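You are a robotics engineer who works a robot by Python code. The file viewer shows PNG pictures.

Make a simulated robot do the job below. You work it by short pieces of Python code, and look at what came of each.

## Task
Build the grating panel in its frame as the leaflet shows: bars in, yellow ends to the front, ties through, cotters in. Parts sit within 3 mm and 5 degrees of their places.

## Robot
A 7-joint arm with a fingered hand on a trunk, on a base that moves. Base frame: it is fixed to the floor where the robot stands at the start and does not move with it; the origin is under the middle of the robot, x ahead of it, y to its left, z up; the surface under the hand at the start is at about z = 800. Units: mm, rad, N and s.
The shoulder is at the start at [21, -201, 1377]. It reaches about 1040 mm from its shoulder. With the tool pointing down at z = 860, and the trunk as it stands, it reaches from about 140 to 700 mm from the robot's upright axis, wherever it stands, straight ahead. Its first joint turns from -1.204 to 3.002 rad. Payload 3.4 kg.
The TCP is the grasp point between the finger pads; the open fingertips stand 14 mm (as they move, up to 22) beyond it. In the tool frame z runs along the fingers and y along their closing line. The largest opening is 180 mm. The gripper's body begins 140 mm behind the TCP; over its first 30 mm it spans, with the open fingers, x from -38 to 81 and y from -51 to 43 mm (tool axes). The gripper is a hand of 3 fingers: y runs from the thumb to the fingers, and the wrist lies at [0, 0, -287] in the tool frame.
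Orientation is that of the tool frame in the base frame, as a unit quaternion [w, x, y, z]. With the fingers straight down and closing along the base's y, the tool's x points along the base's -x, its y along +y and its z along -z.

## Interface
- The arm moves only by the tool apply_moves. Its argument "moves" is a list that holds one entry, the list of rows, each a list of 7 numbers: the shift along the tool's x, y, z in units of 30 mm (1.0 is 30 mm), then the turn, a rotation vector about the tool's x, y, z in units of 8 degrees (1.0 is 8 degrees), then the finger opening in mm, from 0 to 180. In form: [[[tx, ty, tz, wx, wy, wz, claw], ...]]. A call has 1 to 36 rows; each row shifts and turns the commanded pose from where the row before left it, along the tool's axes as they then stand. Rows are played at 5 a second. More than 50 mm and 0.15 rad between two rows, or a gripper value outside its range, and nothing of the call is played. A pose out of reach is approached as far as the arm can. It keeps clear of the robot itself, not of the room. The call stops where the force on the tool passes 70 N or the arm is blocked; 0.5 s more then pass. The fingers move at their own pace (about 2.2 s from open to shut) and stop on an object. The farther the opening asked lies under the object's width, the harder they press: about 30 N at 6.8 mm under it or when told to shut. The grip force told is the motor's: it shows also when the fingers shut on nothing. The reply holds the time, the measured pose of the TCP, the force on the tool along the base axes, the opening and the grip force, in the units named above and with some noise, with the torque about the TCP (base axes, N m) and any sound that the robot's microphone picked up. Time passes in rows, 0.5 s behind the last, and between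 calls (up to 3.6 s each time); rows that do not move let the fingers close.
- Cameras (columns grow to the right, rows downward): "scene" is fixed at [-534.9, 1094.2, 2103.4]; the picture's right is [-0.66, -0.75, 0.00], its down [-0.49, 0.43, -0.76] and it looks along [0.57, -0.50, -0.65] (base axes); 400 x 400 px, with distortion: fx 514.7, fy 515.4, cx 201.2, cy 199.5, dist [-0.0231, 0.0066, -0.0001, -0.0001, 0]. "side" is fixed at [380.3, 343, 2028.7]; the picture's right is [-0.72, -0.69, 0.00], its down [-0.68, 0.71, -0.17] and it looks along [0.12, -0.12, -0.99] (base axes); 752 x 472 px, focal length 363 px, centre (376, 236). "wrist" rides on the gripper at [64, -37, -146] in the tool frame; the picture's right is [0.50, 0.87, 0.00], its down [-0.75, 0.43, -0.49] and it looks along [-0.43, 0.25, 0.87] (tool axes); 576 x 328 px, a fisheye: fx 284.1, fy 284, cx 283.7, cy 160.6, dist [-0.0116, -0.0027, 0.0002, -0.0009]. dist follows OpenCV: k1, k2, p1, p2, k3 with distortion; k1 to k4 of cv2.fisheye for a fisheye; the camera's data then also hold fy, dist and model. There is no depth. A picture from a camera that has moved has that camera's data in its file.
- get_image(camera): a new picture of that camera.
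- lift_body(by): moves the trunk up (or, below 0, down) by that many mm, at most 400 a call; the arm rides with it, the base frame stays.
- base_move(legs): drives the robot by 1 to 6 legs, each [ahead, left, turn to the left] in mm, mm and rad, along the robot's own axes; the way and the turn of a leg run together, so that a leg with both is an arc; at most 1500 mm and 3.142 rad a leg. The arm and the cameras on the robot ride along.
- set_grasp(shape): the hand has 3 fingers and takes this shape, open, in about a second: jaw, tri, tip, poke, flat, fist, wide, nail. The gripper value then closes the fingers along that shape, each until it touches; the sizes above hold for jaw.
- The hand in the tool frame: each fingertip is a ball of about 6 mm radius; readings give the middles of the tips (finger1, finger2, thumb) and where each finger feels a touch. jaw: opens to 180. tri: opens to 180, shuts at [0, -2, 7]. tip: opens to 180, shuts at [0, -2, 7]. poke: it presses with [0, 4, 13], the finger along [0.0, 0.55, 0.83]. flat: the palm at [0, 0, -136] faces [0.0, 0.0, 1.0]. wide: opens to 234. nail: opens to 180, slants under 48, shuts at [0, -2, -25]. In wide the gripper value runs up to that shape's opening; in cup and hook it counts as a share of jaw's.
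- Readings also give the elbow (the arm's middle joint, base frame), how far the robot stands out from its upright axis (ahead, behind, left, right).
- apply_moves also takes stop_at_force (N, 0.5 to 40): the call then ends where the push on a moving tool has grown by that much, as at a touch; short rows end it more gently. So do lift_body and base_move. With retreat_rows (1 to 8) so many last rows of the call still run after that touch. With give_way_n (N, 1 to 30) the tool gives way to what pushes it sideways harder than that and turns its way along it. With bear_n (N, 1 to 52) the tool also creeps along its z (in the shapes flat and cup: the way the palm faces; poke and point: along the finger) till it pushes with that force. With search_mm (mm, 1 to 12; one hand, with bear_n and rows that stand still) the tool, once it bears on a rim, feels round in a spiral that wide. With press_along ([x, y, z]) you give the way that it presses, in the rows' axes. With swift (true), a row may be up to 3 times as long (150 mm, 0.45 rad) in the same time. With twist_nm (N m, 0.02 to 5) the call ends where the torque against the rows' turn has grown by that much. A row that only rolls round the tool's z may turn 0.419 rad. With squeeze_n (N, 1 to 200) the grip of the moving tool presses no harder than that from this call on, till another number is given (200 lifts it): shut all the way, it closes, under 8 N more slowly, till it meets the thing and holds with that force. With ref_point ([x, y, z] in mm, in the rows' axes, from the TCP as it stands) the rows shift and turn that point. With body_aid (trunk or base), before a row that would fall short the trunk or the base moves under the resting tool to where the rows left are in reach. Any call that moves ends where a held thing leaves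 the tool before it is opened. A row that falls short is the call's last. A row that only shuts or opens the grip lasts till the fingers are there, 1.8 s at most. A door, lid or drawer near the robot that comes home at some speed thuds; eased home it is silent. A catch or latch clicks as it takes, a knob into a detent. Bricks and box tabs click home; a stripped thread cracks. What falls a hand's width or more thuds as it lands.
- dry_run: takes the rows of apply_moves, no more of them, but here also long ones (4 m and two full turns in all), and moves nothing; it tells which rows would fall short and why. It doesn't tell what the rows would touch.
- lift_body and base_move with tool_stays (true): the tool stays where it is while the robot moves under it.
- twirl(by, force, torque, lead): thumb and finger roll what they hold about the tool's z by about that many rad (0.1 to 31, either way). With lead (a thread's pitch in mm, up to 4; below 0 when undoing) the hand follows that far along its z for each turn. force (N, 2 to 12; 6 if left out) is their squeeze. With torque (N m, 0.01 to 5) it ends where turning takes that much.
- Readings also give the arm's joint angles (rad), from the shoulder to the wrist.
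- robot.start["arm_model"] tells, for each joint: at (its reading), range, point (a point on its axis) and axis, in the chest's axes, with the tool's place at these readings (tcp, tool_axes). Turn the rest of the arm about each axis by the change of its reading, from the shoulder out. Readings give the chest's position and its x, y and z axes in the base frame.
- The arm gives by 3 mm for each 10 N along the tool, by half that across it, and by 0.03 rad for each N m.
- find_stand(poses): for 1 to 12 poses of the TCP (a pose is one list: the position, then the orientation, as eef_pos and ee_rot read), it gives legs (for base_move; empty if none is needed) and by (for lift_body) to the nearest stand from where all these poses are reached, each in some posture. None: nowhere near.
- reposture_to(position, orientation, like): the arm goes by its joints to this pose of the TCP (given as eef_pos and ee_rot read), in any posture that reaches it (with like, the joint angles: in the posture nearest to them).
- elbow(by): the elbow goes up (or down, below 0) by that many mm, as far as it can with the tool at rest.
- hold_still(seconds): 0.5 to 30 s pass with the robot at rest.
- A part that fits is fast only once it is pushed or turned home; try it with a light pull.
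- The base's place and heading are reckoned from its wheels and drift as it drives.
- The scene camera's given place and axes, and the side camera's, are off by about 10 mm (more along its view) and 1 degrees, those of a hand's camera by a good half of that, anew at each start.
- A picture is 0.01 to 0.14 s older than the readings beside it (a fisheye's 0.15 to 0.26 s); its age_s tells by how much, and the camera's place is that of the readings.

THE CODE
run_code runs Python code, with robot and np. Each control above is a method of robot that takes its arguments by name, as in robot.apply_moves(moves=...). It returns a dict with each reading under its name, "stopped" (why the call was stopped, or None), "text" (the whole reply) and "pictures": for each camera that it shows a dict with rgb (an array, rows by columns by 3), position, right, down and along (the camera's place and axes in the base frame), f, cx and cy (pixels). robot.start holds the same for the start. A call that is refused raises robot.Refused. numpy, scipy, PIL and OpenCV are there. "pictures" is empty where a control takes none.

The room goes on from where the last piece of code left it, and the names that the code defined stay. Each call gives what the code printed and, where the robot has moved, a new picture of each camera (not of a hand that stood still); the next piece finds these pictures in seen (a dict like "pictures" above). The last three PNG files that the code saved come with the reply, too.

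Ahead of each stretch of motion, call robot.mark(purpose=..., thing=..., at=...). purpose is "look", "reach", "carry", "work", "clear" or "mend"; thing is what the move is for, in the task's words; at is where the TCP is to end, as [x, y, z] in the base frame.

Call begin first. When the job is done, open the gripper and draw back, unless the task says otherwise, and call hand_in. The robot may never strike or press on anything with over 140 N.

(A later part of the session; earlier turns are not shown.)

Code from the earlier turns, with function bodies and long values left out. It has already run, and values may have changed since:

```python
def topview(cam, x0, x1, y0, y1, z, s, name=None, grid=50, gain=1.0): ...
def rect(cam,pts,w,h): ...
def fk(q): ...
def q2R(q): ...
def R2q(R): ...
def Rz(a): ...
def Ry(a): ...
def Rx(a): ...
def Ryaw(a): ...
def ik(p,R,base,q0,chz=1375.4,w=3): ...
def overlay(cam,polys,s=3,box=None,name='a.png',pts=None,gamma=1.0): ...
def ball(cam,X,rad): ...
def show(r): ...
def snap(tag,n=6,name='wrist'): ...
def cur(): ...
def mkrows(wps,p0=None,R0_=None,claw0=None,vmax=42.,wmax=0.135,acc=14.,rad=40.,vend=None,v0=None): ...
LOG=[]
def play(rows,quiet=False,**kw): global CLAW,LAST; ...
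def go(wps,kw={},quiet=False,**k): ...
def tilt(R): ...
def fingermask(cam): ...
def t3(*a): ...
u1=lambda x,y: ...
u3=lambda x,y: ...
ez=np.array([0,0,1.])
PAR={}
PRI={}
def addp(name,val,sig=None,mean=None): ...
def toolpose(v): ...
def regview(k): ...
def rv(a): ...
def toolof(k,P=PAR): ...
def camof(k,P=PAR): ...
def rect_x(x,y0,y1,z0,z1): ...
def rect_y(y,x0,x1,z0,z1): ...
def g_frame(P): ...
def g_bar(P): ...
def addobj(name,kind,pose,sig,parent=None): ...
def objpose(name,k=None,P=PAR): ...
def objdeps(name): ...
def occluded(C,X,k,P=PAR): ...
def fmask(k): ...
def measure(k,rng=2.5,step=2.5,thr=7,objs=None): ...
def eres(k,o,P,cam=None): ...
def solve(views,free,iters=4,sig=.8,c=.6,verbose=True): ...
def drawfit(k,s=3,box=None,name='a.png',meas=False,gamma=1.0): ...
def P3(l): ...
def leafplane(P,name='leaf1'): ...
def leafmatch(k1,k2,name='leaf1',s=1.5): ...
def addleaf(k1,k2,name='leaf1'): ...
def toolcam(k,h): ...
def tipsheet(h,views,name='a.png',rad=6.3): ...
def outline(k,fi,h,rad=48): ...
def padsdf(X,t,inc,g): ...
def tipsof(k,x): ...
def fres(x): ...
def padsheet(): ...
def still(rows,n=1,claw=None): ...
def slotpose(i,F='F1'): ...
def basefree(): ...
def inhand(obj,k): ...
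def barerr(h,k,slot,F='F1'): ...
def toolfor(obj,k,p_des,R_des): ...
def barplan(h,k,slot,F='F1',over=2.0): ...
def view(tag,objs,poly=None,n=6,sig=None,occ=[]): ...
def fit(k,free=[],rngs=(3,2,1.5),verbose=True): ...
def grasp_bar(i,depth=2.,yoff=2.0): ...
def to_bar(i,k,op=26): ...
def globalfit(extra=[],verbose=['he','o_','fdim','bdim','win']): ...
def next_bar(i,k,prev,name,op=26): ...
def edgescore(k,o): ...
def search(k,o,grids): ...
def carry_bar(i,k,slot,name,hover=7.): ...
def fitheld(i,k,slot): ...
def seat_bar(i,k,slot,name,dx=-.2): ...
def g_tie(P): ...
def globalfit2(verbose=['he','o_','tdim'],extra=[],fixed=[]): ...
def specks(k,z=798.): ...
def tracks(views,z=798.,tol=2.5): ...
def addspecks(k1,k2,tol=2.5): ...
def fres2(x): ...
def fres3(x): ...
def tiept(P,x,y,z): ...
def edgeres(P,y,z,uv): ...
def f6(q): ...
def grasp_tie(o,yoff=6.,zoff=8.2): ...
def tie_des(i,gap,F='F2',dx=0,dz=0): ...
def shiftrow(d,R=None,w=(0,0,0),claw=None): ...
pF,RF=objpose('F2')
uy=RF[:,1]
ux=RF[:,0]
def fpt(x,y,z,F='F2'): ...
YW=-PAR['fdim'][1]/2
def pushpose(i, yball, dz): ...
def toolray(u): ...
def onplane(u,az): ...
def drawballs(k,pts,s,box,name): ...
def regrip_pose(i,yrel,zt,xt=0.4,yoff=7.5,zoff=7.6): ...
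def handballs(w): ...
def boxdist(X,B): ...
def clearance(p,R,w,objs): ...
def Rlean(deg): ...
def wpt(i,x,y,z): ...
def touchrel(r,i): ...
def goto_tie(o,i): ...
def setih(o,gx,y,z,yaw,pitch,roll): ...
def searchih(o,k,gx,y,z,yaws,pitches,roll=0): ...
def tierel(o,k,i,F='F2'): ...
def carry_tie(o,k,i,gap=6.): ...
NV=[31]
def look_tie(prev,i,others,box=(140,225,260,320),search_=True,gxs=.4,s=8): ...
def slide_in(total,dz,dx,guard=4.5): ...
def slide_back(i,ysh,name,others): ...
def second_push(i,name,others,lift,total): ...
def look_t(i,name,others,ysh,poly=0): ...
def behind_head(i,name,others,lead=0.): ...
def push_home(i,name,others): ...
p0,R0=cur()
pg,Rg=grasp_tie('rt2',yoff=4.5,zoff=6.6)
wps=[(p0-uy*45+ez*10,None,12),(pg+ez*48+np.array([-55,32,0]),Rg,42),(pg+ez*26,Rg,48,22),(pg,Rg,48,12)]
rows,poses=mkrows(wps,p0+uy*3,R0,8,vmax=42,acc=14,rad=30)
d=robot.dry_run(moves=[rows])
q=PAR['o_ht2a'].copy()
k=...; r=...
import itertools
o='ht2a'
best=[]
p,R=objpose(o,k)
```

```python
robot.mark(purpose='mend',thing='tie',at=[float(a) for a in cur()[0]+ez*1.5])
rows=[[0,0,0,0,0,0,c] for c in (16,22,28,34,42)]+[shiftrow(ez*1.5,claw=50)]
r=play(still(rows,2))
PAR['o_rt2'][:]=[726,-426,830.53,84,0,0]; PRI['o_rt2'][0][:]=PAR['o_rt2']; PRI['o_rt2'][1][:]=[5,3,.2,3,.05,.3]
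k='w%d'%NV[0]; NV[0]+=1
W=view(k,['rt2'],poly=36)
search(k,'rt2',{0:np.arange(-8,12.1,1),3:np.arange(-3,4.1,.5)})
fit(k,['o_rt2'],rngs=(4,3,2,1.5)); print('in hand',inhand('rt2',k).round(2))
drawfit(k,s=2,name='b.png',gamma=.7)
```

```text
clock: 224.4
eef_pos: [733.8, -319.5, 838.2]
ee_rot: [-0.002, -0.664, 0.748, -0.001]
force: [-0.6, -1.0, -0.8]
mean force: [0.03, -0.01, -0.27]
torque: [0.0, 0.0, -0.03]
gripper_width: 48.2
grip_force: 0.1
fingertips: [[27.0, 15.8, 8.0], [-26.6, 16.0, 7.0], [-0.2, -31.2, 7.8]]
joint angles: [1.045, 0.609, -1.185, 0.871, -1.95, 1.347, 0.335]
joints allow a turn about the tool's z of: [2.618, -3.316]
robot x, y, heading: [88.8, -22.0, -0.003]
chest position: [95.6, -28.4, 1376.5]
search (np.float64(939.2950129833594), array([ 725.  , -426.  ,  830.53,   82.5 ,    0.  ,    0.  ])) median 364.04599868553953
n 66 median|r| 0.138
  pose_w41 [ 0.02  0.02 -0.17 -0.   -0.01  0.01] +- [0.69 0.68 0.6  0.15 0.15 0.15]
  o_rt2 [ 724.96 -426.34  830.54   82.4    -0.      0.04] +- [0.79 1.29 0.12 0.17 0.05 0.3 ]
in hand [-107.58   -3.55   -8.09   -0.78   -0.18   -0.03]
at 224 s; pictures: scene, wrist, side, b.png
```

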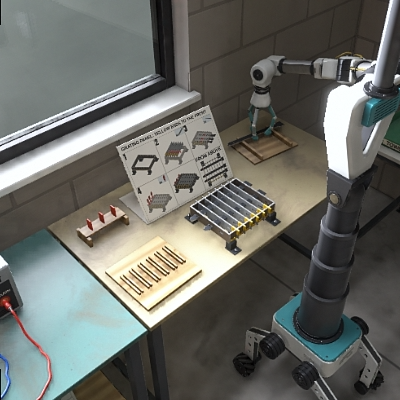

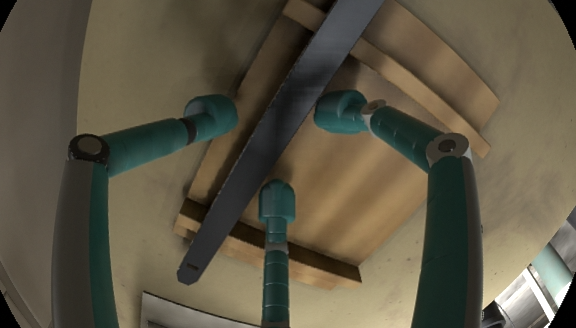

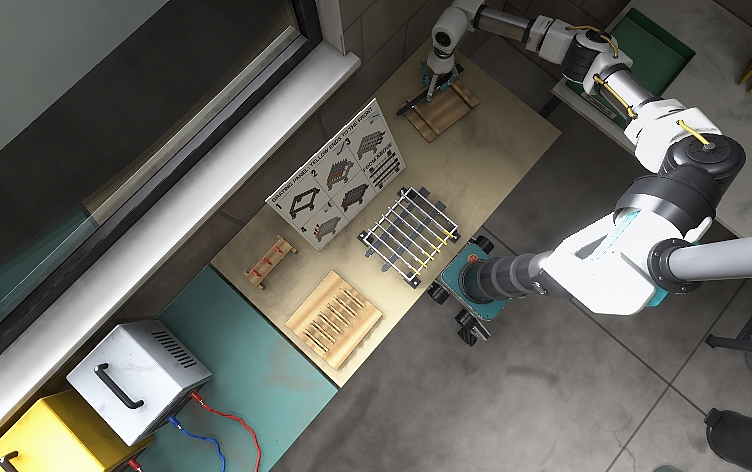

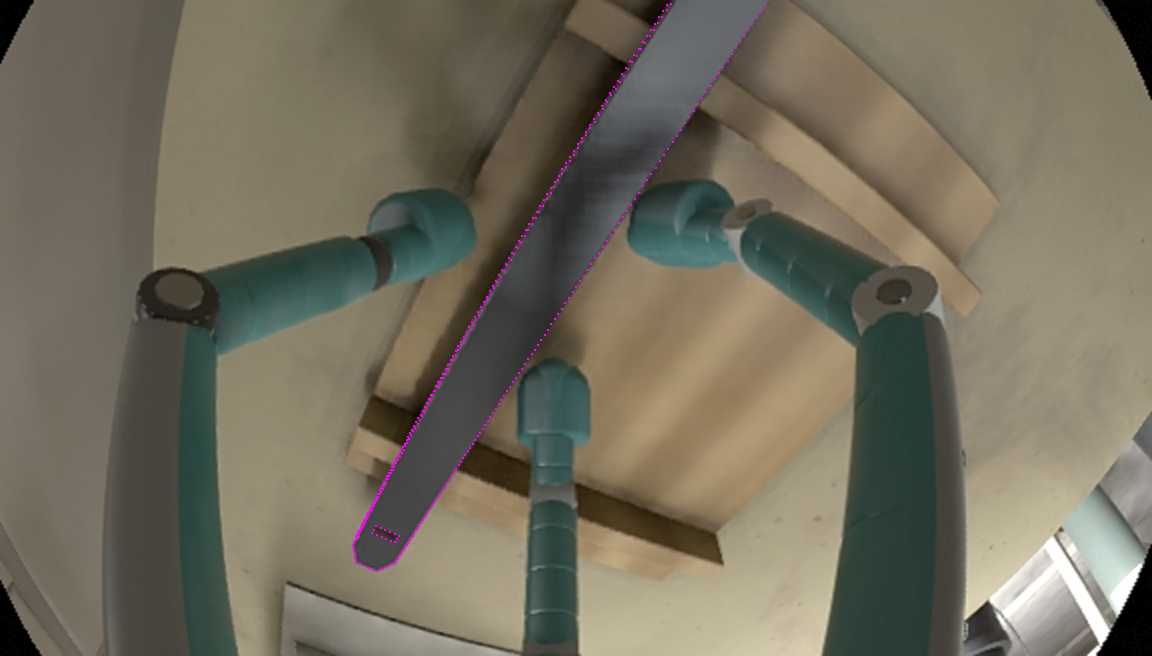

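```python
def close_lift(k,on,first):
    r=play([first]+[[0,0,0,0,0,0,0]]*4,squeeze_n=6)
    a,b=on+'a',on+'b'
    addobj(a,'tie',inhand('rt2',k)+[0,-2,-.5,0,0,0],[2,3,.5,2,.15,1],'tool')
    k='w%d'%NV[0]; NV[0]+=1
    W=view(k,[a],poly=0)
    search(k,a,{1:np.arange(-5,5.1,.5),3:np.arange(-3,3.1,.5)})
    fit(k,['o_'+a],rngs=(4,3,2,1.5)); q=PAR['o_'+a].copy()
    drawfit(k,s=2,name='a.png',gamma=.7)
    if r.get('touch') and all(t is not None and t[2]>3.5 for t in r['touch']) and r['fingertips'][0][0]-r['fingertips'][1][0]>10.5:
        robot.mark(purpose='carry',thing='tie',at=[float(a) for a in cur()[0]+ez*22])
        r=play(still([shiftrow(ez*s) for s in (2,5,7,5,3)],2))
        addobj(b,'tie',q,[.5,2,1.5,4,4,2],'tool')
        k='w%d'%NV[0]; NV[0]+=1
        W=view(k,[b],poly=0)
        searchih(b,k,-q[0],q[1]-q[0]*np.radians(q[3]),-8.,np.arange(-5,5.1,.5),np.arange(-8,6.1,.5))
        fit(k,['o_'+b],rngs=(3,2,1.5))
        drawfit(k,s=2,name='b.png',gamma=.7)
    return k
robot.mark(purpose='mend',thing='tie',at=[float(a) for a in cur()[0]])
k=close_lift(k,'ht3',[0,.6/30,-.6/30,0,0,0,40])
```

```text
clock: 226.8
eef_pos: [732.0, -318.3, 839.0]
ee_rot: [-0.001, -0.663, 0.749, -0.002]
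force: [-1.6, 0.1, 0.1]
mean force: [-0.91, -0.07, 0.12]
torque: [-0.03, 0.0, -0.02]
gripper_width: 21.0
grip_force: 6.0
fingertips: [[7.5, 7.8, 9.0], [-16.1, 10.3, 7.7], [0.3, -23.1, 7.8]]
touch: [[6.9, 2.5, 9.3], -, [0.2, -18.0, 7.3]]
joint angles: [1.045, 0.613, -1.185, 0.876, -1.95, 1.349, 0.337]
joints allow a turn about the tool's z of: [2.618, -3.316]
robot x, y, heading: [88.8, -22.0, -0.003]
chest position: [95.4, -28.5, 1376.5]
search (np.float64(841.8994746968872), array([-107.58,   -7.05,   -8.59,   -0.28,   -0.18,   -0.03])) median 352.2263186526236
n 53 median|r| 0.097
  pose_w42 [ 0.  0.  0. -0. -0.  0.] +- [0.7  0.7  0.7  0.15 0.15 0.15]
  o_ht3a [-105.57   -7.58   -8.37   -0.18   -0.27    0.09] +- [1.07 0.22 0.46 0.08 0.13 0.98]
at 227 s; pictures: scene, wrist, side, a.png
```

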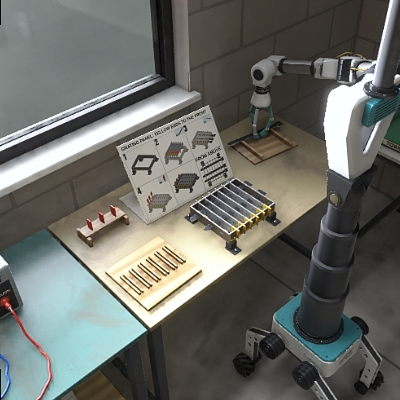

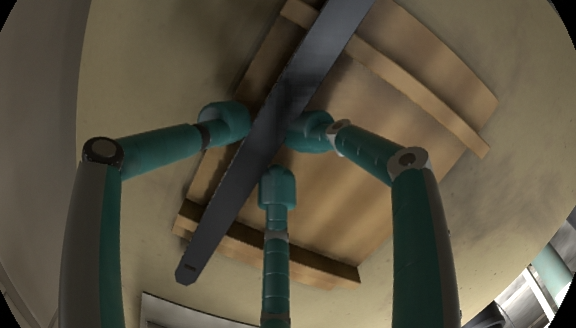

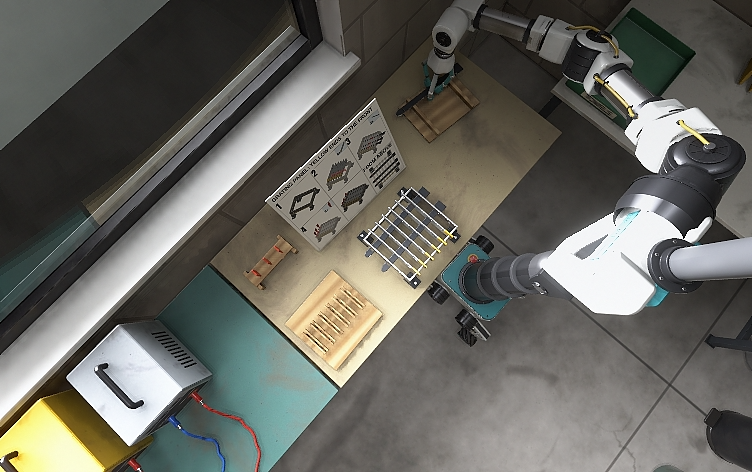

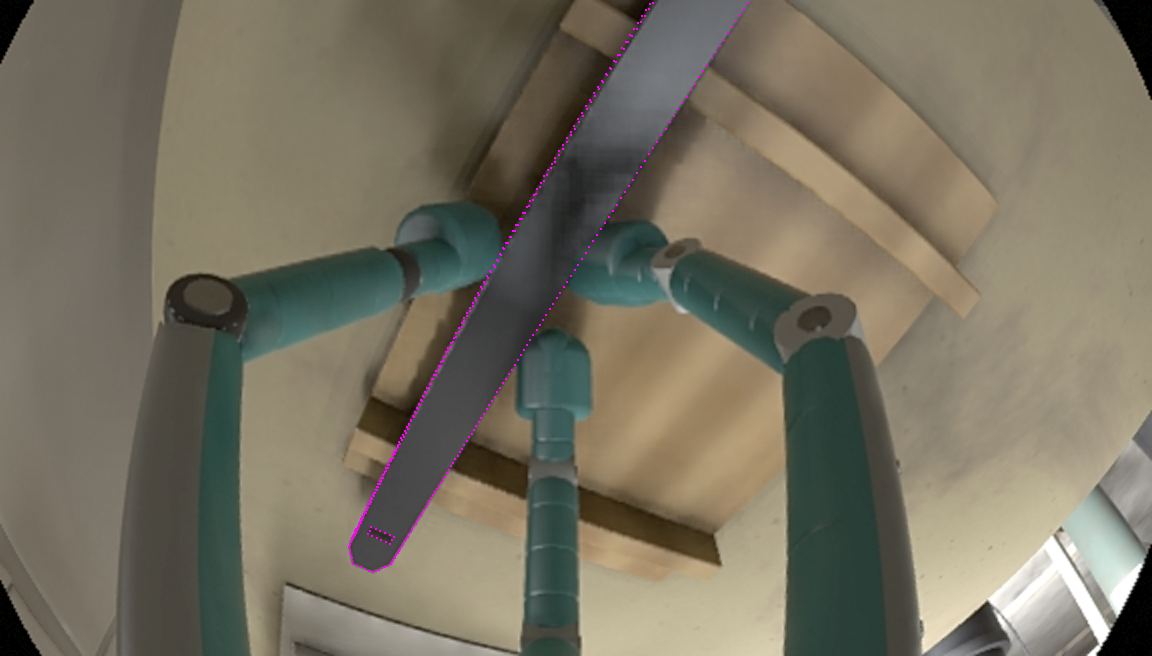

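```python
r=play([[0,0,0,0,0,0,0]]*3,squeeze_n=7)
```

```text
clock: 227.5
eef_pos: [732.7, -317.6, 839.0]
ee_rot: [-0.002, -0.664, 0.748, -0.001]
force: [-0.4, -0.2, 0.2]
mean force: [-0.17, -0.14, -0.1]
torque: [-0.02, -0.01, 0.04]
gripper_width: 21.0
grip_force: 6.8
fingertips: [[1.7, 6.7, 7.4], [-9.8, 6.5, 5.0], [0.5, -20.7, 7.2]]
touch: [[1.7, 2.8, 6.9], [-8.9, 2.4, 5.3], [0.5, -17.6, 7.1]]
joint angles: [1.044, 0.613, -1.185, 0.876, -1.95, 1.347, 0.337]
joints allow a turn about the tool's z of: [2.618, -3.316]
robot x, y, heading: [88.8, -22.0, -0.003]
chest position: [95.8, -28.5, 1376.5]
at 228 s; pictures: scene, wrist, side
```

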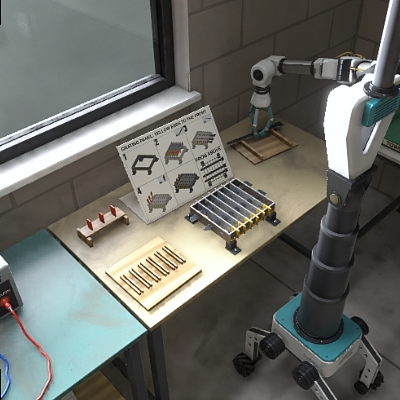

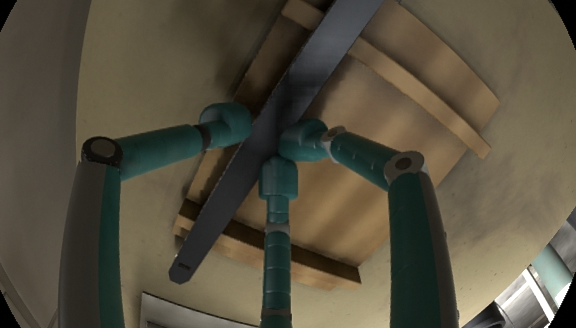

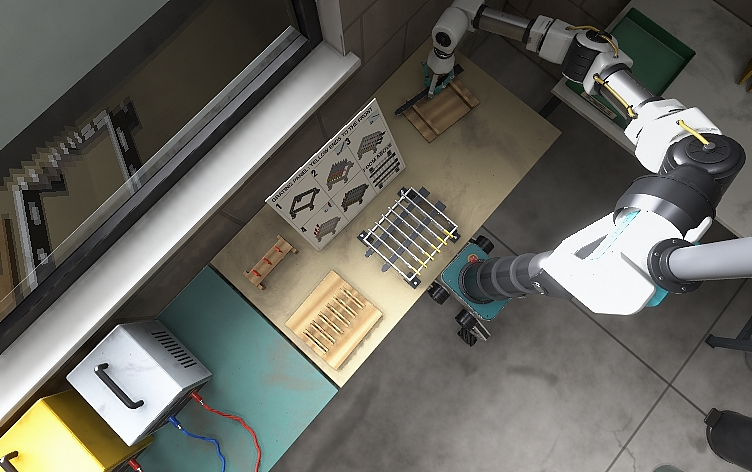

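```python
addobj('ht3c','tie',PAR['o_ht3a'].copy(),[2,3,.5,3,.15,1],'tool'); PRI['o_ht3c'][0][[2,4]]=[-8.6,-.1]
k='w%d'%NV[0]; NV[0]+=1
W=view(k,['ht3c'],poly=0)
searchih('ht3c',k,106,-7.5,-8.4,np.arange(-5,2.1,.4),[-.1])
fit(k,['o_ht3c'],rngs=(4,3,2,1.5)); q=PAR['o_ht3c'].copy()
drawfit(k,s=2,name='a.png',gamma=.7)
robot.mark(purpose='carry',thing='tie',at=[float(a) for a in cur()[0]+ez*22])
r=play(still([shiftrow(ez*s) for s in (2,5,7,5,3)],2))
addobj('ht3d','tie',q,[.5,2,1.5,4,4,2],'tool')
k='w%d'%NV[0]; NV[0]+=1
W=view(k,['ht3d'],poly=0)
searchih('ht3d',k,-q[0],q[1]-q[0]*np.radians(q[3]),-8.4,np.arange(-7,3.1,.5),np.arange(-8,8.1,.5))
fit(k,['o_ht3d'],rngs=(3,2,1.5))
drawfit(k,s=2,name='b.png',gamma=.7)
```

```text
best [(np.float64(824.6256005189587), np.float64(-2.1999999999999975), -0.1), (np.float64(810.47076929544), np.float64(-2.599999999999998), -0.1)]
n 51 median|r| 0.088
  pose_w43 [ 0.  0.  0. -0.  0.  0.] +- [0.7  0.7  0.7  0.15 0.15 0.15]
  o_ht3c [-103.51   -3.72   -8.29   -2.24   -0.21    0.07] +- [1.09 0.23 0.46 0.08 0.13 0.98]
clock: 229.1
eef_pos: [734.6, -318.4, 862.6]
ee_rot: [-0.002, -0.663, 0.748, -0.001]
force: [-0.3, -0.2, -2.8]
mean force: [0.07, -0.1, -2.72]
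torque: [-0.02, 0.03, 0.0]
gripper_width: 20.2
grip_force: 6.3
fingertips: [[2.2, 5.2, 7.6], [-10.0, 5.6, 4.9], [0.2, -22.1, 6.9]]
touch: [[2.5, 1.5, 6.8], [-10.3, 1.6, 5.9], [-0.5, -18.8, 6.4]]
joint angles: [1.068, 0.637, -1.183, 0.929, -1.943, 1.388, 0.361]
joints allow a turn about the tool's z of: [2.618, -3.316]
robot x, y, heading: [88.8, -22.0, -0.003]
chest position: [96.1, -28.7, 1376.5]
best [(np.float64(866.7187391322408), np.float64(-4.5), np.float64(3.0)), (np.float64(859.0157137102838), np.float64(-4.5), np.float64(2.5))]
n 54 median|r| 0.058
  pose_w44 [ 0.  0.  0. -0. -0. -0.] +- [0.7  0.7  0.7  0.15 0.15 0.15]
  o_ht3d [-103.25   -0.8    -2.76   -4.23    3.08    0.05] +- [0.39 0.39 1.23 0.11 0.31 1.81]
at 229 s; pictures: scene, wrist, side, a.png, b.png
```

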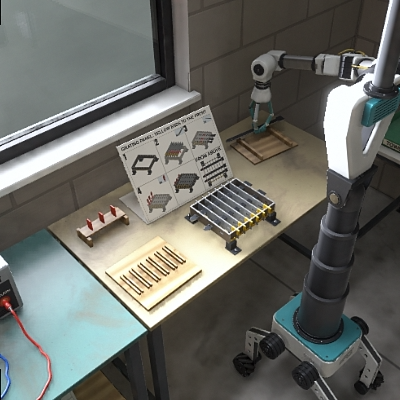

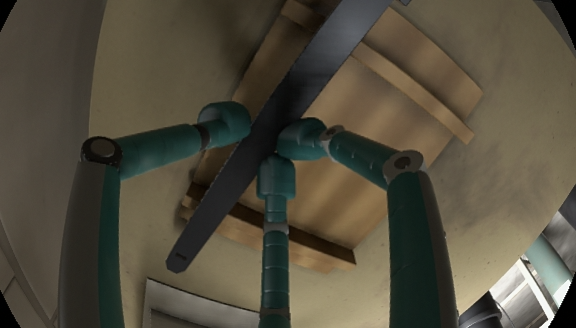

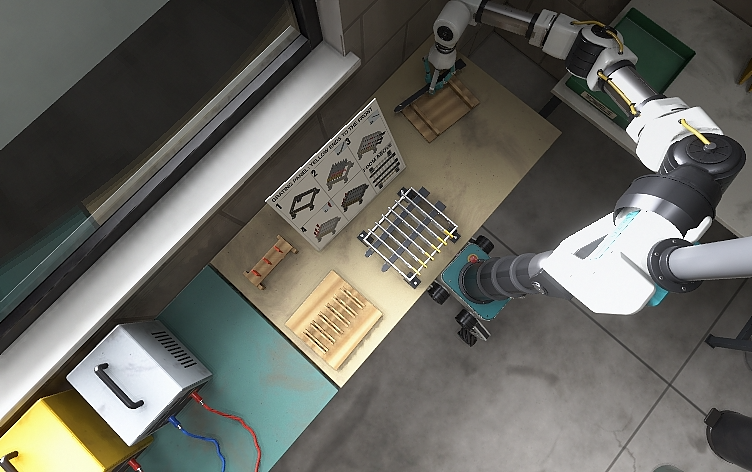

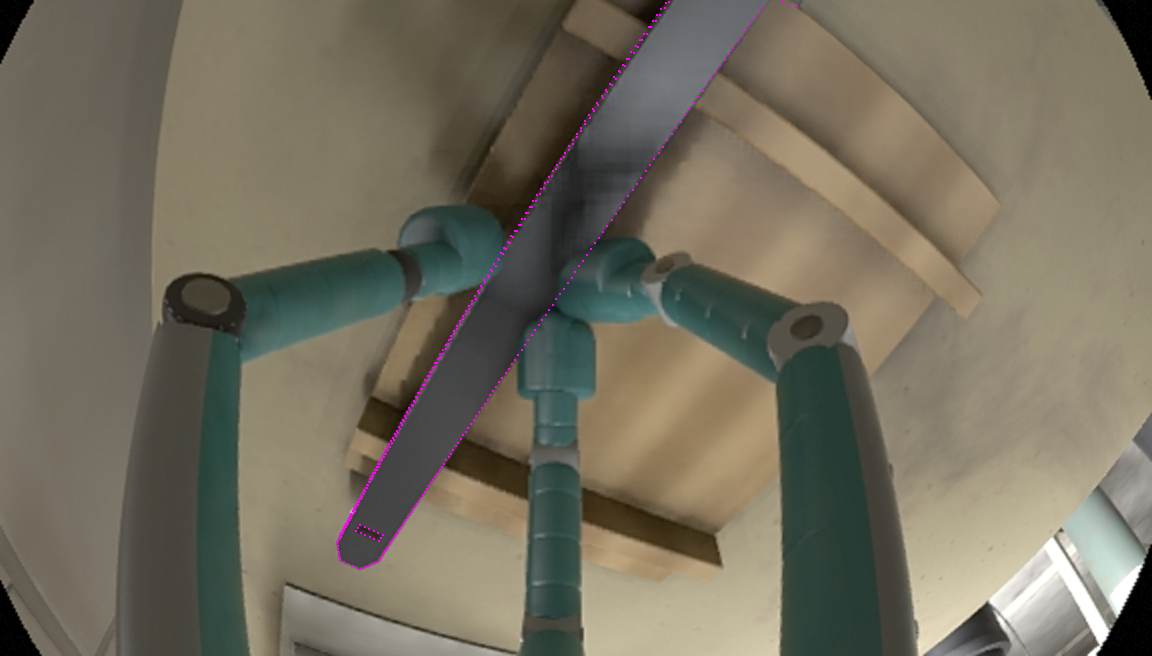

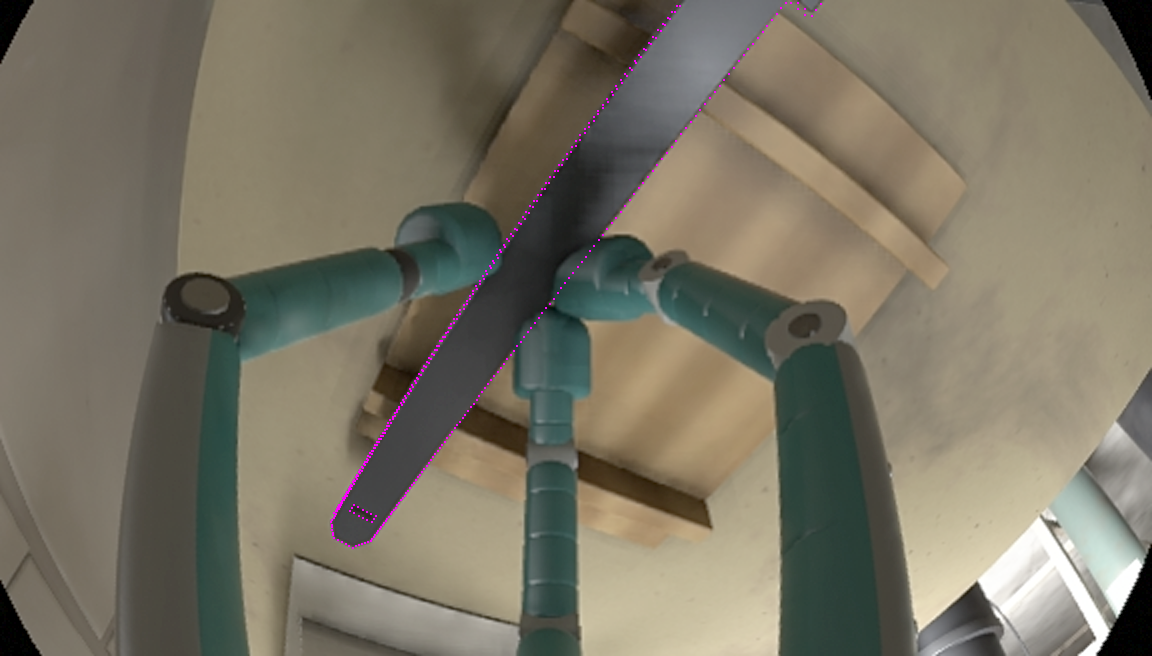

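```python
rows,pt=carry_tie('ht3d',k,0,gap=7.)
d=robot.dry_run(moves=[rows]); print(d['text'])
if 'every row is in reach' in d['text']:
    robot.mark(purpose='carry',thing='tie',at=[float(a) for a in pt])
    r=play(still(rows,2))
    GX=103.5
    k,o,out=look_tie('ht3d',0,['t0','t1']); drawfit(k,s=2,name='a.png',gamma=.7)
```

```text
[ 725.9 -316.7  862. ] [ 764.8 -157.5  844.5] [ 709.2 -448.7  861.2]
[ 710.7 -312.4  862.2] [ 748.  -152.8  845.1] [ 695.3 -444.6  861. ]
[ 687.9 -306.   862.5] [ 722.9 -145.8  846. ] [ 674.5 -438.5  860.8]
[ 661.2 -298.6  862.8] [ 693.4 -137.7  847.1] [ 650.1 -431.2  860.5]
[ 634.4 -291.1  863.1] [ 663.8 -129.6  848.2] [ 625.7 -423.9  860.2]
[ 607.7 -283.6  863.5] [ 634.3 -121.6  849.3] [ 601.3 -416.5  859.9]
[ 581.  -276.1  863.8] [ 604.7 -113.6  850.3] [ 576.8 -409.1  859.7]
[ 554.2 -268.6  864.1] [ 575.2 -105.7  851.4] [ 552.4 -401.7  859.4]
[ 527.5 -261.2  864.4] [545.6 -97.8 852.5] [ 528.  -394.2  859.1]
[ 500.7 -253.7  864.8] [516.  -90.  853.6] [ 503.6 -386.7  858.8]
[ 474.  -246.2  865.1] [486.5 -82.2 854.7] [ 479.1 -379.1  858.5]
[ 447.3 -238.7  865.4] [456.9 -74.5 855.8] [ 454.7 -371.5  858.2]
[ 421.6 -231.5  865.7] [428.5 -67.1 856.8] [ 431.2 -364.1  858. ]
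[ 404.8 -223.5  865.7] [409.6 -59.  857.3] [ 416.1 -355.9  857.5]
[ 395.1 -214.7  865.4] [399.7 -50.2 857.1] [ 406.7 -347.1  857.2]
[ 387.6 -203.6  864.9] [392.2 -39.1 856.6] [ 399.1 -336.   856.7]
[ 380.9 -191.5  864.3] [385.4 -26.9 856. ] [ 392.4 -323.9  856.1]
[ 377.2 -182.   864. ] [381.8 -17.4 855.7] [ 388.8 -314.3  855.8]
[ 376.5 -174.2  864. ] [381.   -9.6 855.7] [ 388.  -306.6  855.7]
[ 376.3 -167.9  864. ] [380.9  -3.4 855.7] [ 387.9 -300.3  855.7]
[95.59 -3.05 -0.3 ]
every row is in reach
fingertips at the last pose, as now bent (base frame): [[372.0, -169.0, 856.0], [370.0, -157.0, 859.0], [399.0, -164.0, 856.0]]
clock: 234.0
eef_pos: [375.7, -166.4, 863.3]
ee_rot: [-0.021, 0.741, -0.671, -0.021]
force: [-0.5, 0.7, -2.5]
mean force: [-0.17, 0.12, -2.52]
torque: [-0.02, 0.02, 0.02]
gripper_width: 20.9
grip_force: 6.9
fingertips: [[2.2, 5.2, 7.6], [-10.4, 4.1, 5.8], [0.4, -22.8, 7.0]]
touch: [[3.2, 0.8, 6.6], [-9.7, 0.3, 6.6], [0.6, -19.1, 6.5]]
joint angles: [0.744, 0.955, -1.311, 2.189, -2.176, 1.435, 1.093]
joints allow a turn about the tool's z of: [2.618, -4.538]
robot x, y, heading: [88.8, -22.0, -0.003]
chest position: [94.6, -29.1, 1376.3]
best [(np.float64(1239.0700721636927), np.float64(-4.4259196457998335), np.float64(5.67680269738469)), (np.float64(1228.233446823952), np.float64(-4.4259196457998335), np.float64(6.076802697384689))]
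n 271 median|r| 0.165
  pose_w45 [-0.22  0.31  0.67  0.01  0.09 -0.05] +- [0.36 0.29 0.36 0.1  0.08 0.09]
  o_ht_45 [-102.9    -0.57    1.19   -4.56    5.44   -0.01] +- [0.4  0.39 1.33 0.11 0.3  1.78]
tip rel window (x, y, z) [ 0.82 -5.57 -6.5 ]  grip [  -0.09 -169.3    -0.49]  shoulder [  -0.67 -272.73    3.31]  yaw,pitch,roll [-0.32  2.1   0.21]
at 234 s; pictures: scene, wrist, side, b.png, a.png
```

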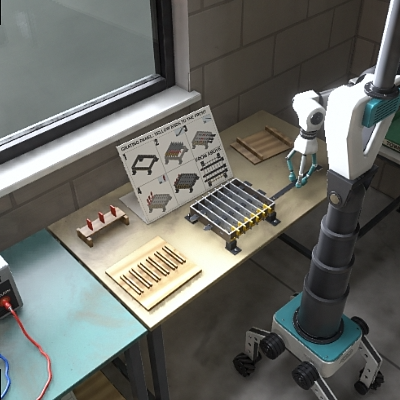

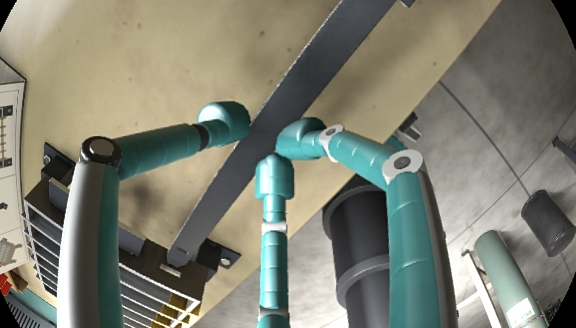

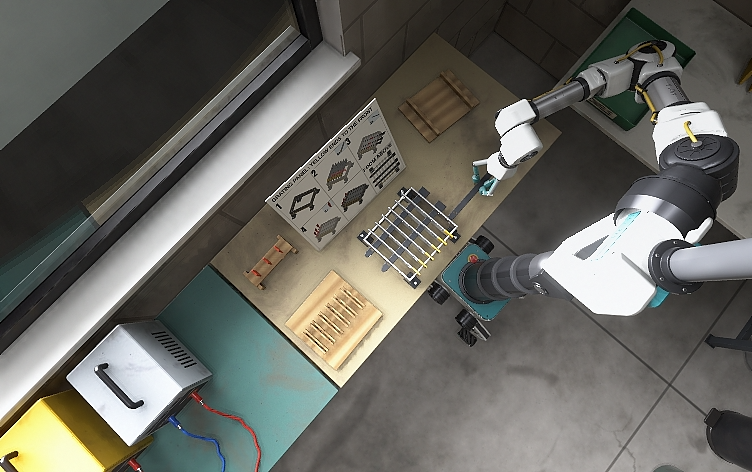

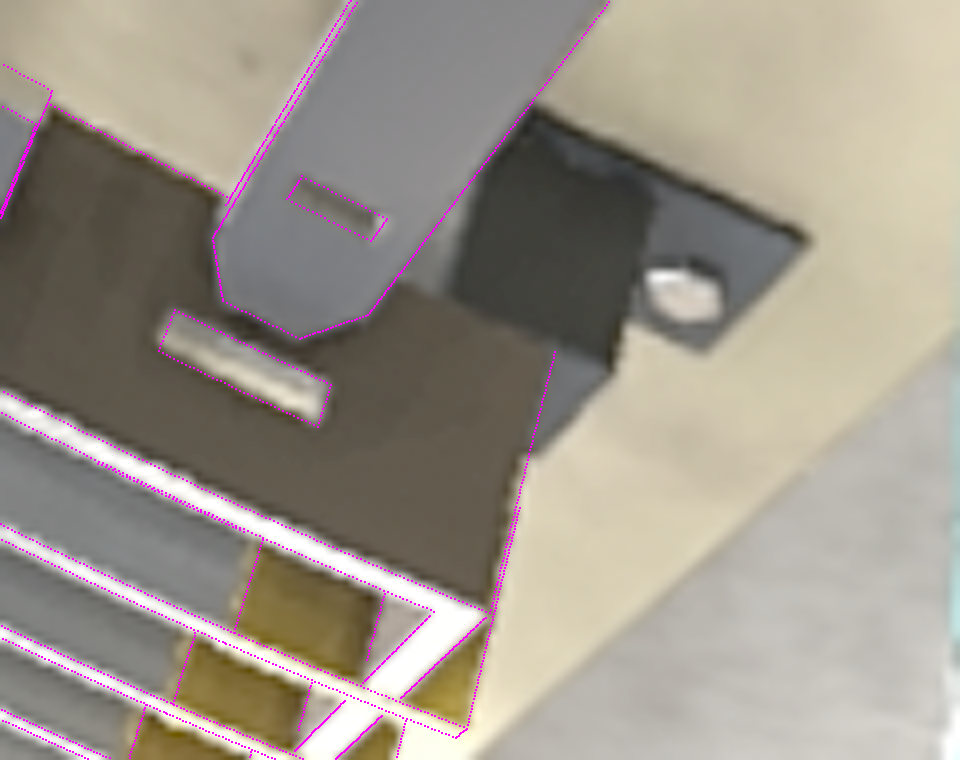

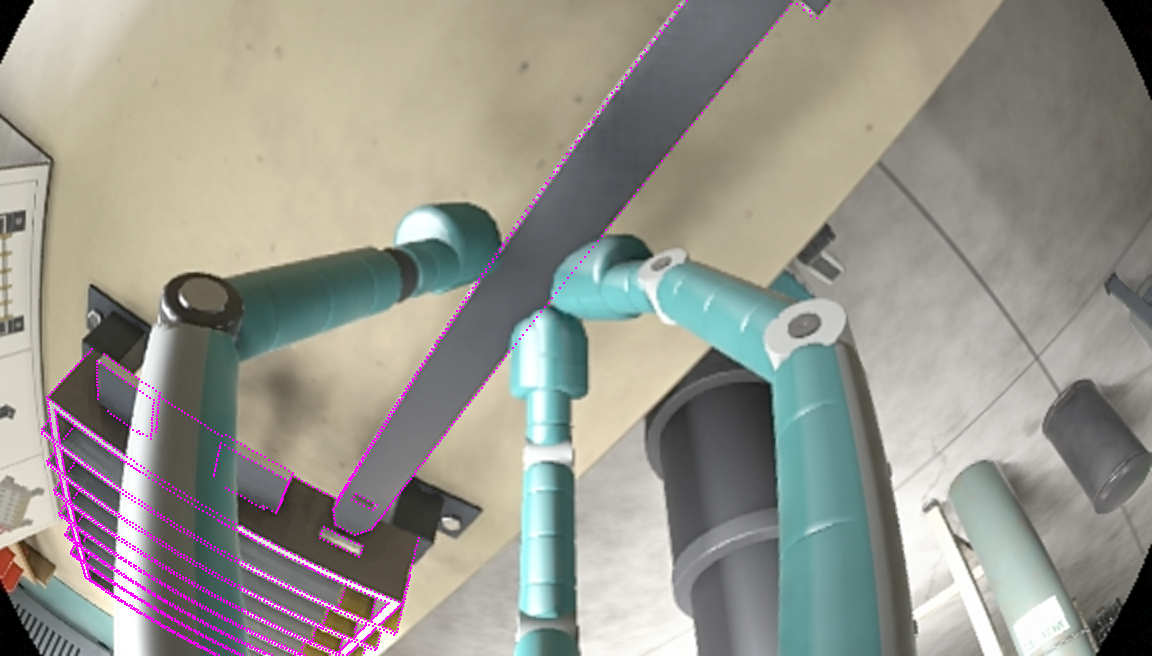

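```python
p0,R0=toolof(k)
pa,Ra=toolfor(o,k,*tie_des(0,3.,dz=0.4))
rows,poses=mkrows([(pa,Ra,0)],p0,R0,vmax=5,wmax=.013,acc=3,rad=1.5)
print(len(rows))
robot.mark(purpose='work',thing='tie',at=[float(a) for a in pa])
r=play(still(rows,2))
k,o,out=look_tie(o,0,['t0','t1'])
```

```text
4
clock: 235.3
eef_pos: [376.5, -164.3, 864.1]
ee_rot: [-0.035, 0.74, -0.671, -0.027]
force: [0.1, 0.4, -1.8]
mean force: [0.26, -0.11, -2.39]
torque: [-0.01, 0.07, 0.02]
gripper_width: 20.9
grip_force: 7.2
fingertips: [[2.2, 5.2, 7.6], [-10.4, 4.1, 5.8], [0.4, -22.8, 7.0]]
touch: [[3.1, 0.8, 7.1], [-9.8, -0.3, 5.8], [-0.6, -18.1, 7.1]]
joint angles: [0.733, 0.976, -1.304, 2.194, -2.173, 1.396, 1.079]
joints allow a turn about the tool's z of: [2.793, -4.538]
robot x, y, heading: [88.8, -22.0, -0.003]
chest position: [94.6, -29.0, 1376.3]
best [(np.float64(1207.694731052868), np.float64(-4.355625122651464), np.float64(5.243889110130722)), (np.float64(1206.120349378432), np.float64(-4.755625122651464), np.float64(4.843889110130722))]
n 264 median|r| 0.158
  pose_w46 [-0.72 -0.57  0.01 -0.06  0.13 -0.06] +- [0.36 0.29 0.36 0.1  0.08 0.08]
  o_ht_46 [-102.98   -0.64    0.23   -4.49    5.02   -0.01] +- [0.4  0.39 1.34 0.11 0.31 1.79]
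tip rel window (x, y, z) [ 0.95 -3.56 -0.97]  grip [   0.11 -167.4    -0.9 ]  shoulder [  -0.41 -270.9    -0.85]  yaw,pitch,roll [-0.29  0.03 -0.3 ]
at 235 s; pictures: scene, wrist, side, b.png
```

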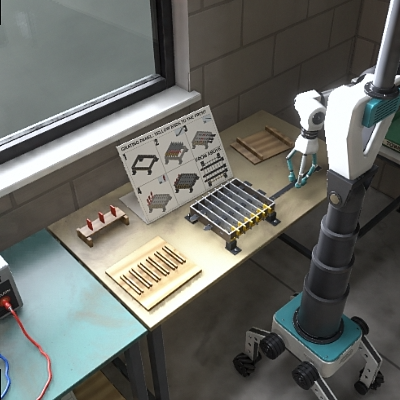

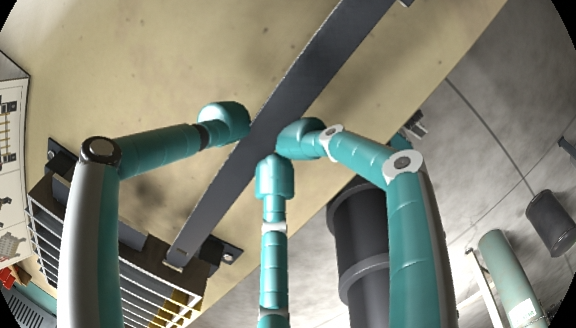

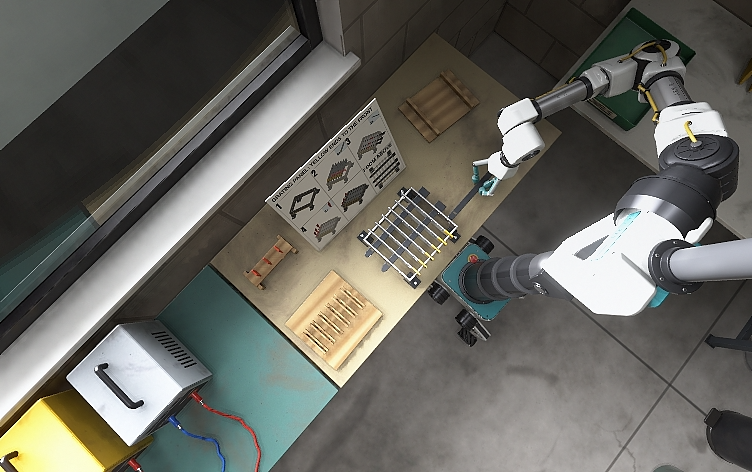

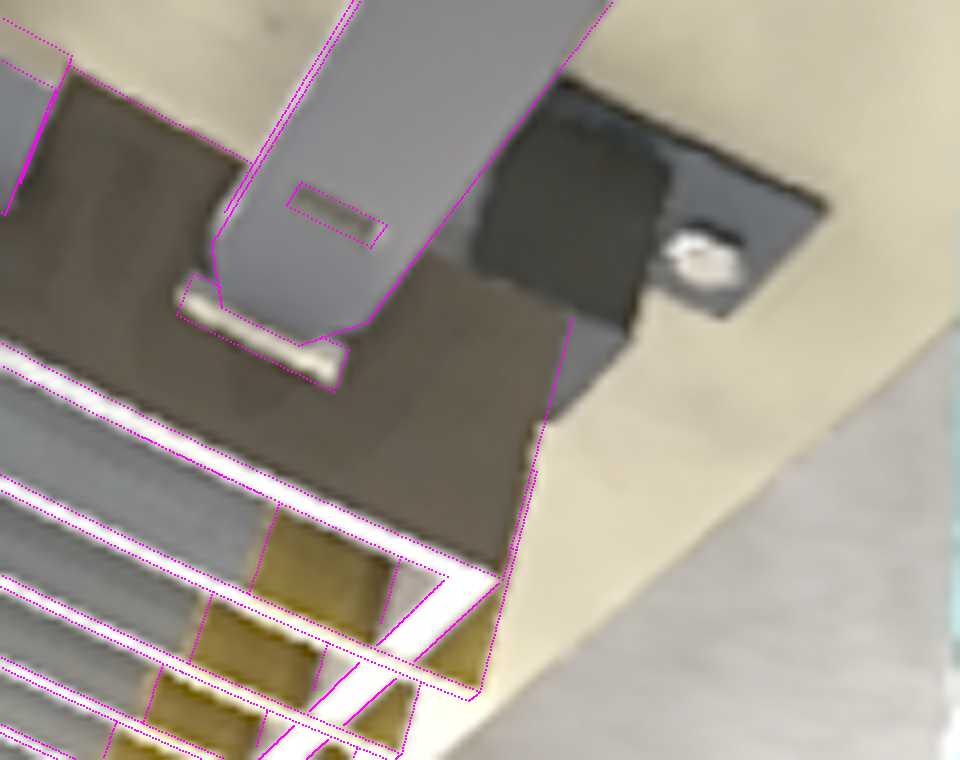

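```python
robot.mark(purpose='work',thing='tie',at=[float(a) for a in cur()[0]+uy*1.6+ez*1.0])
r=play(still([shiftrow(uy*.8+ez*.5-ux*.2),shiftrow(uy*.8+ez*.5-ux*.2)],1))
k,o,out=look_tie(o,0,['t0','t1'],search_=False)
```

```text
clock: 236.0
eef_pos: [376.4, -163.9, 864.5]
ee_rot: [-0.035, 0.74, -0.671, -0.027]
force: [0.5, -0.6, -3.2]
torque: [0.0, -0.01, 0.05]
gripper_width: 20.9
grip_force: 7.3
fingertips: [[2.2, 5.2, 7.6], [-10.4, 4.1, 5.8], [0.4, -22.8, 7.0]]
touch: [[2.8, 0.9, 7.4], [-10.3, -0.2, 7.3], [0.1, -18.9, 7.2]]
joint angles: [0.735, 0.974, -1.304, 2.196, -2.171, 1.4, 1.08]
joints allow a turn about the tool's z of: [2.618, -4.538]
robot x, y, heading: [88.8, -22.0, -0.003]
chest position: [94.6, -29.0, 1376.3]
n 264 median|r| 0.174
  pose_w47 [-0.75 -0.33 -0.14 -0.12  0.16 -0.03] +- [0.36 0.29 0.36 0.1  0.08 0.09]
  o_ht_47 [-102.98   -0.55   -0.19   -4.5     4.99    0.08] +- [0.4  0.39 1.33 0.11 0.31 1.79]
tip rel window (x, y, z) [ 0.72 -2.76 -0.64]  grip [  -0.12 -166.6    -0.61]  shoulder [  -0.64 -270.1    -0.6 ]  yaw,pitch,roll [-0.29  0.01 -0.19]
at 236 s; pictures: scene, wrist, side, b.png
```

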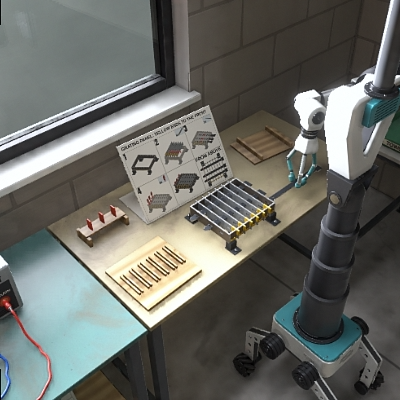

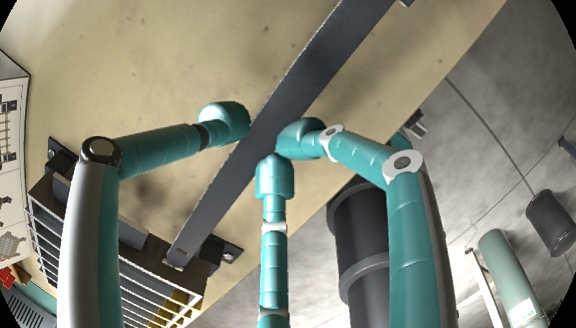

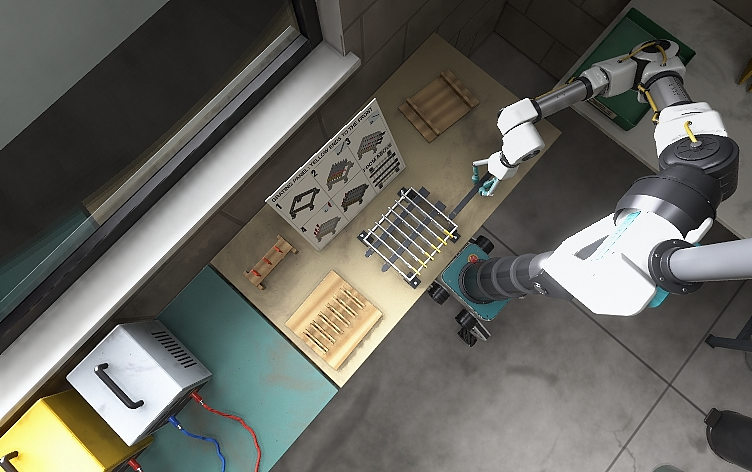

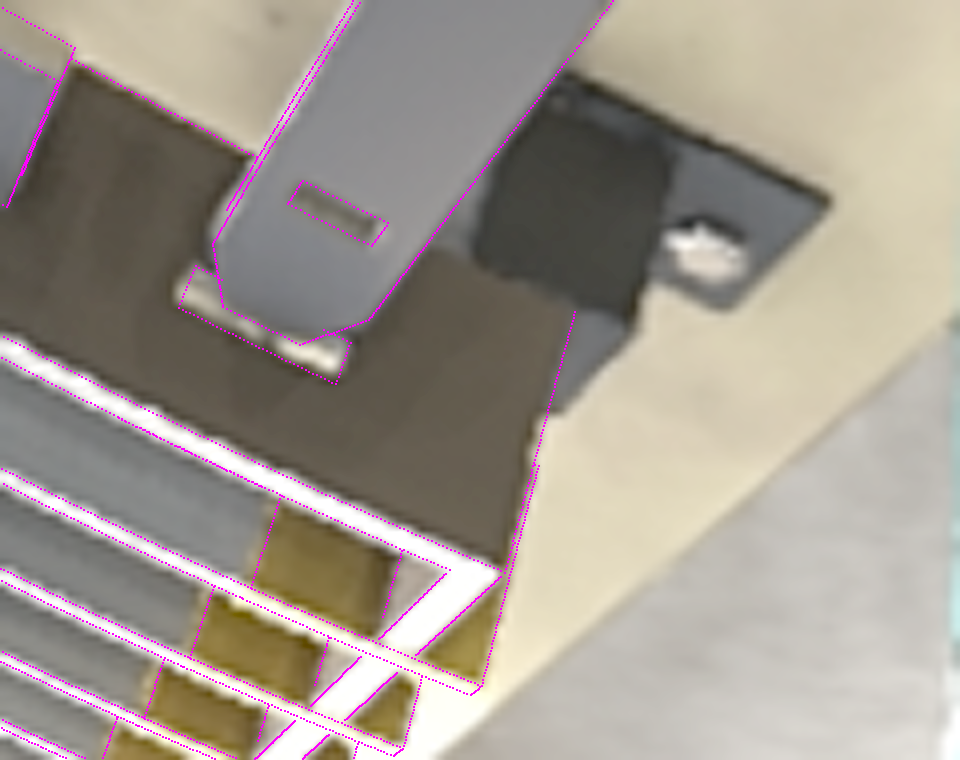

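```python
total=123.
steps=[1,1.5,2,3,4]; rest=total-sum(steps)-7; n=int(np.ceil(rest/5)); steps+=[rest/n]*n+[4,3]
rows=[shiftrow(uy*s+(ez*.45 if i==0 else 0)+(-ez*.15 if 5<=i<9 else 0)) for i,s in enumerate(steps)]
robot.mark(purpose='work',thing='tie',at=[float(a) for a in cur()[0]+uy*total])
r=play(still(rows,1),stop_at_force=4.5)
print(RF.T@(cur()[0]-wpt(0,0,0,0)))
k,o,out=look_tie(o,0,['t0','t1'],search_=False,gxs=1.5,box=(100,100,340,328),s=4)
```

```text
clock: 242.1
eef_pos: [374.1, -40.3, 866.1]
ee_rot: [-0.035, 0.74, -0.671, -0.027]
force: [0.2, 0.1, -2.9]
torque: [-0.01, 0.01, -0.02]
gripper_width: 20.9
grip_force: 6.8
fingertips: [[3.6, 4.6, 6.7], [-10.3, 5.4, 6.5], [0.0, -22.5, 6.8]]
touch: [[3.4, 0.4, 6.6], [-10.0, 1.7, 6.1], [0.3, -19.1, 7.5]]
joint angles: [0.756, 0.607, -1.339, 2.108, -2.262, 1.583, 1.281]
joints allow a turn about the tool's z of: [2.269, -5.061]
robot x, y, heading: [88.8, -22.0, -0.003]
chest position: [94.1, -27.8, 1377.7]
[ -7.64 -44.07  10.42]
n 653 median|r| 0.186
  pose_w48 [-0.15 -1.85  0.06 -0.24  0.2   0.01] +- [0.12 0.11 0.15 0.06 0.05 0.04]
  o_ht_48 [-103.04   -1.36   -0.48   -4.36    3.98    0.13] +- [1.5  0.44 1.41 0.35 1.54 1.93]
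tip rel window (x, y, z) [  1.78 119.15   4.65]  grip [  1.39 -44.67   2.31]  shoulder [   1.14 -148.16    0.83]  yaw,pitch,roll [-0.14 -0.82 -0.11]
at 242 s; pictures: scene, wrist, side, b.png
```

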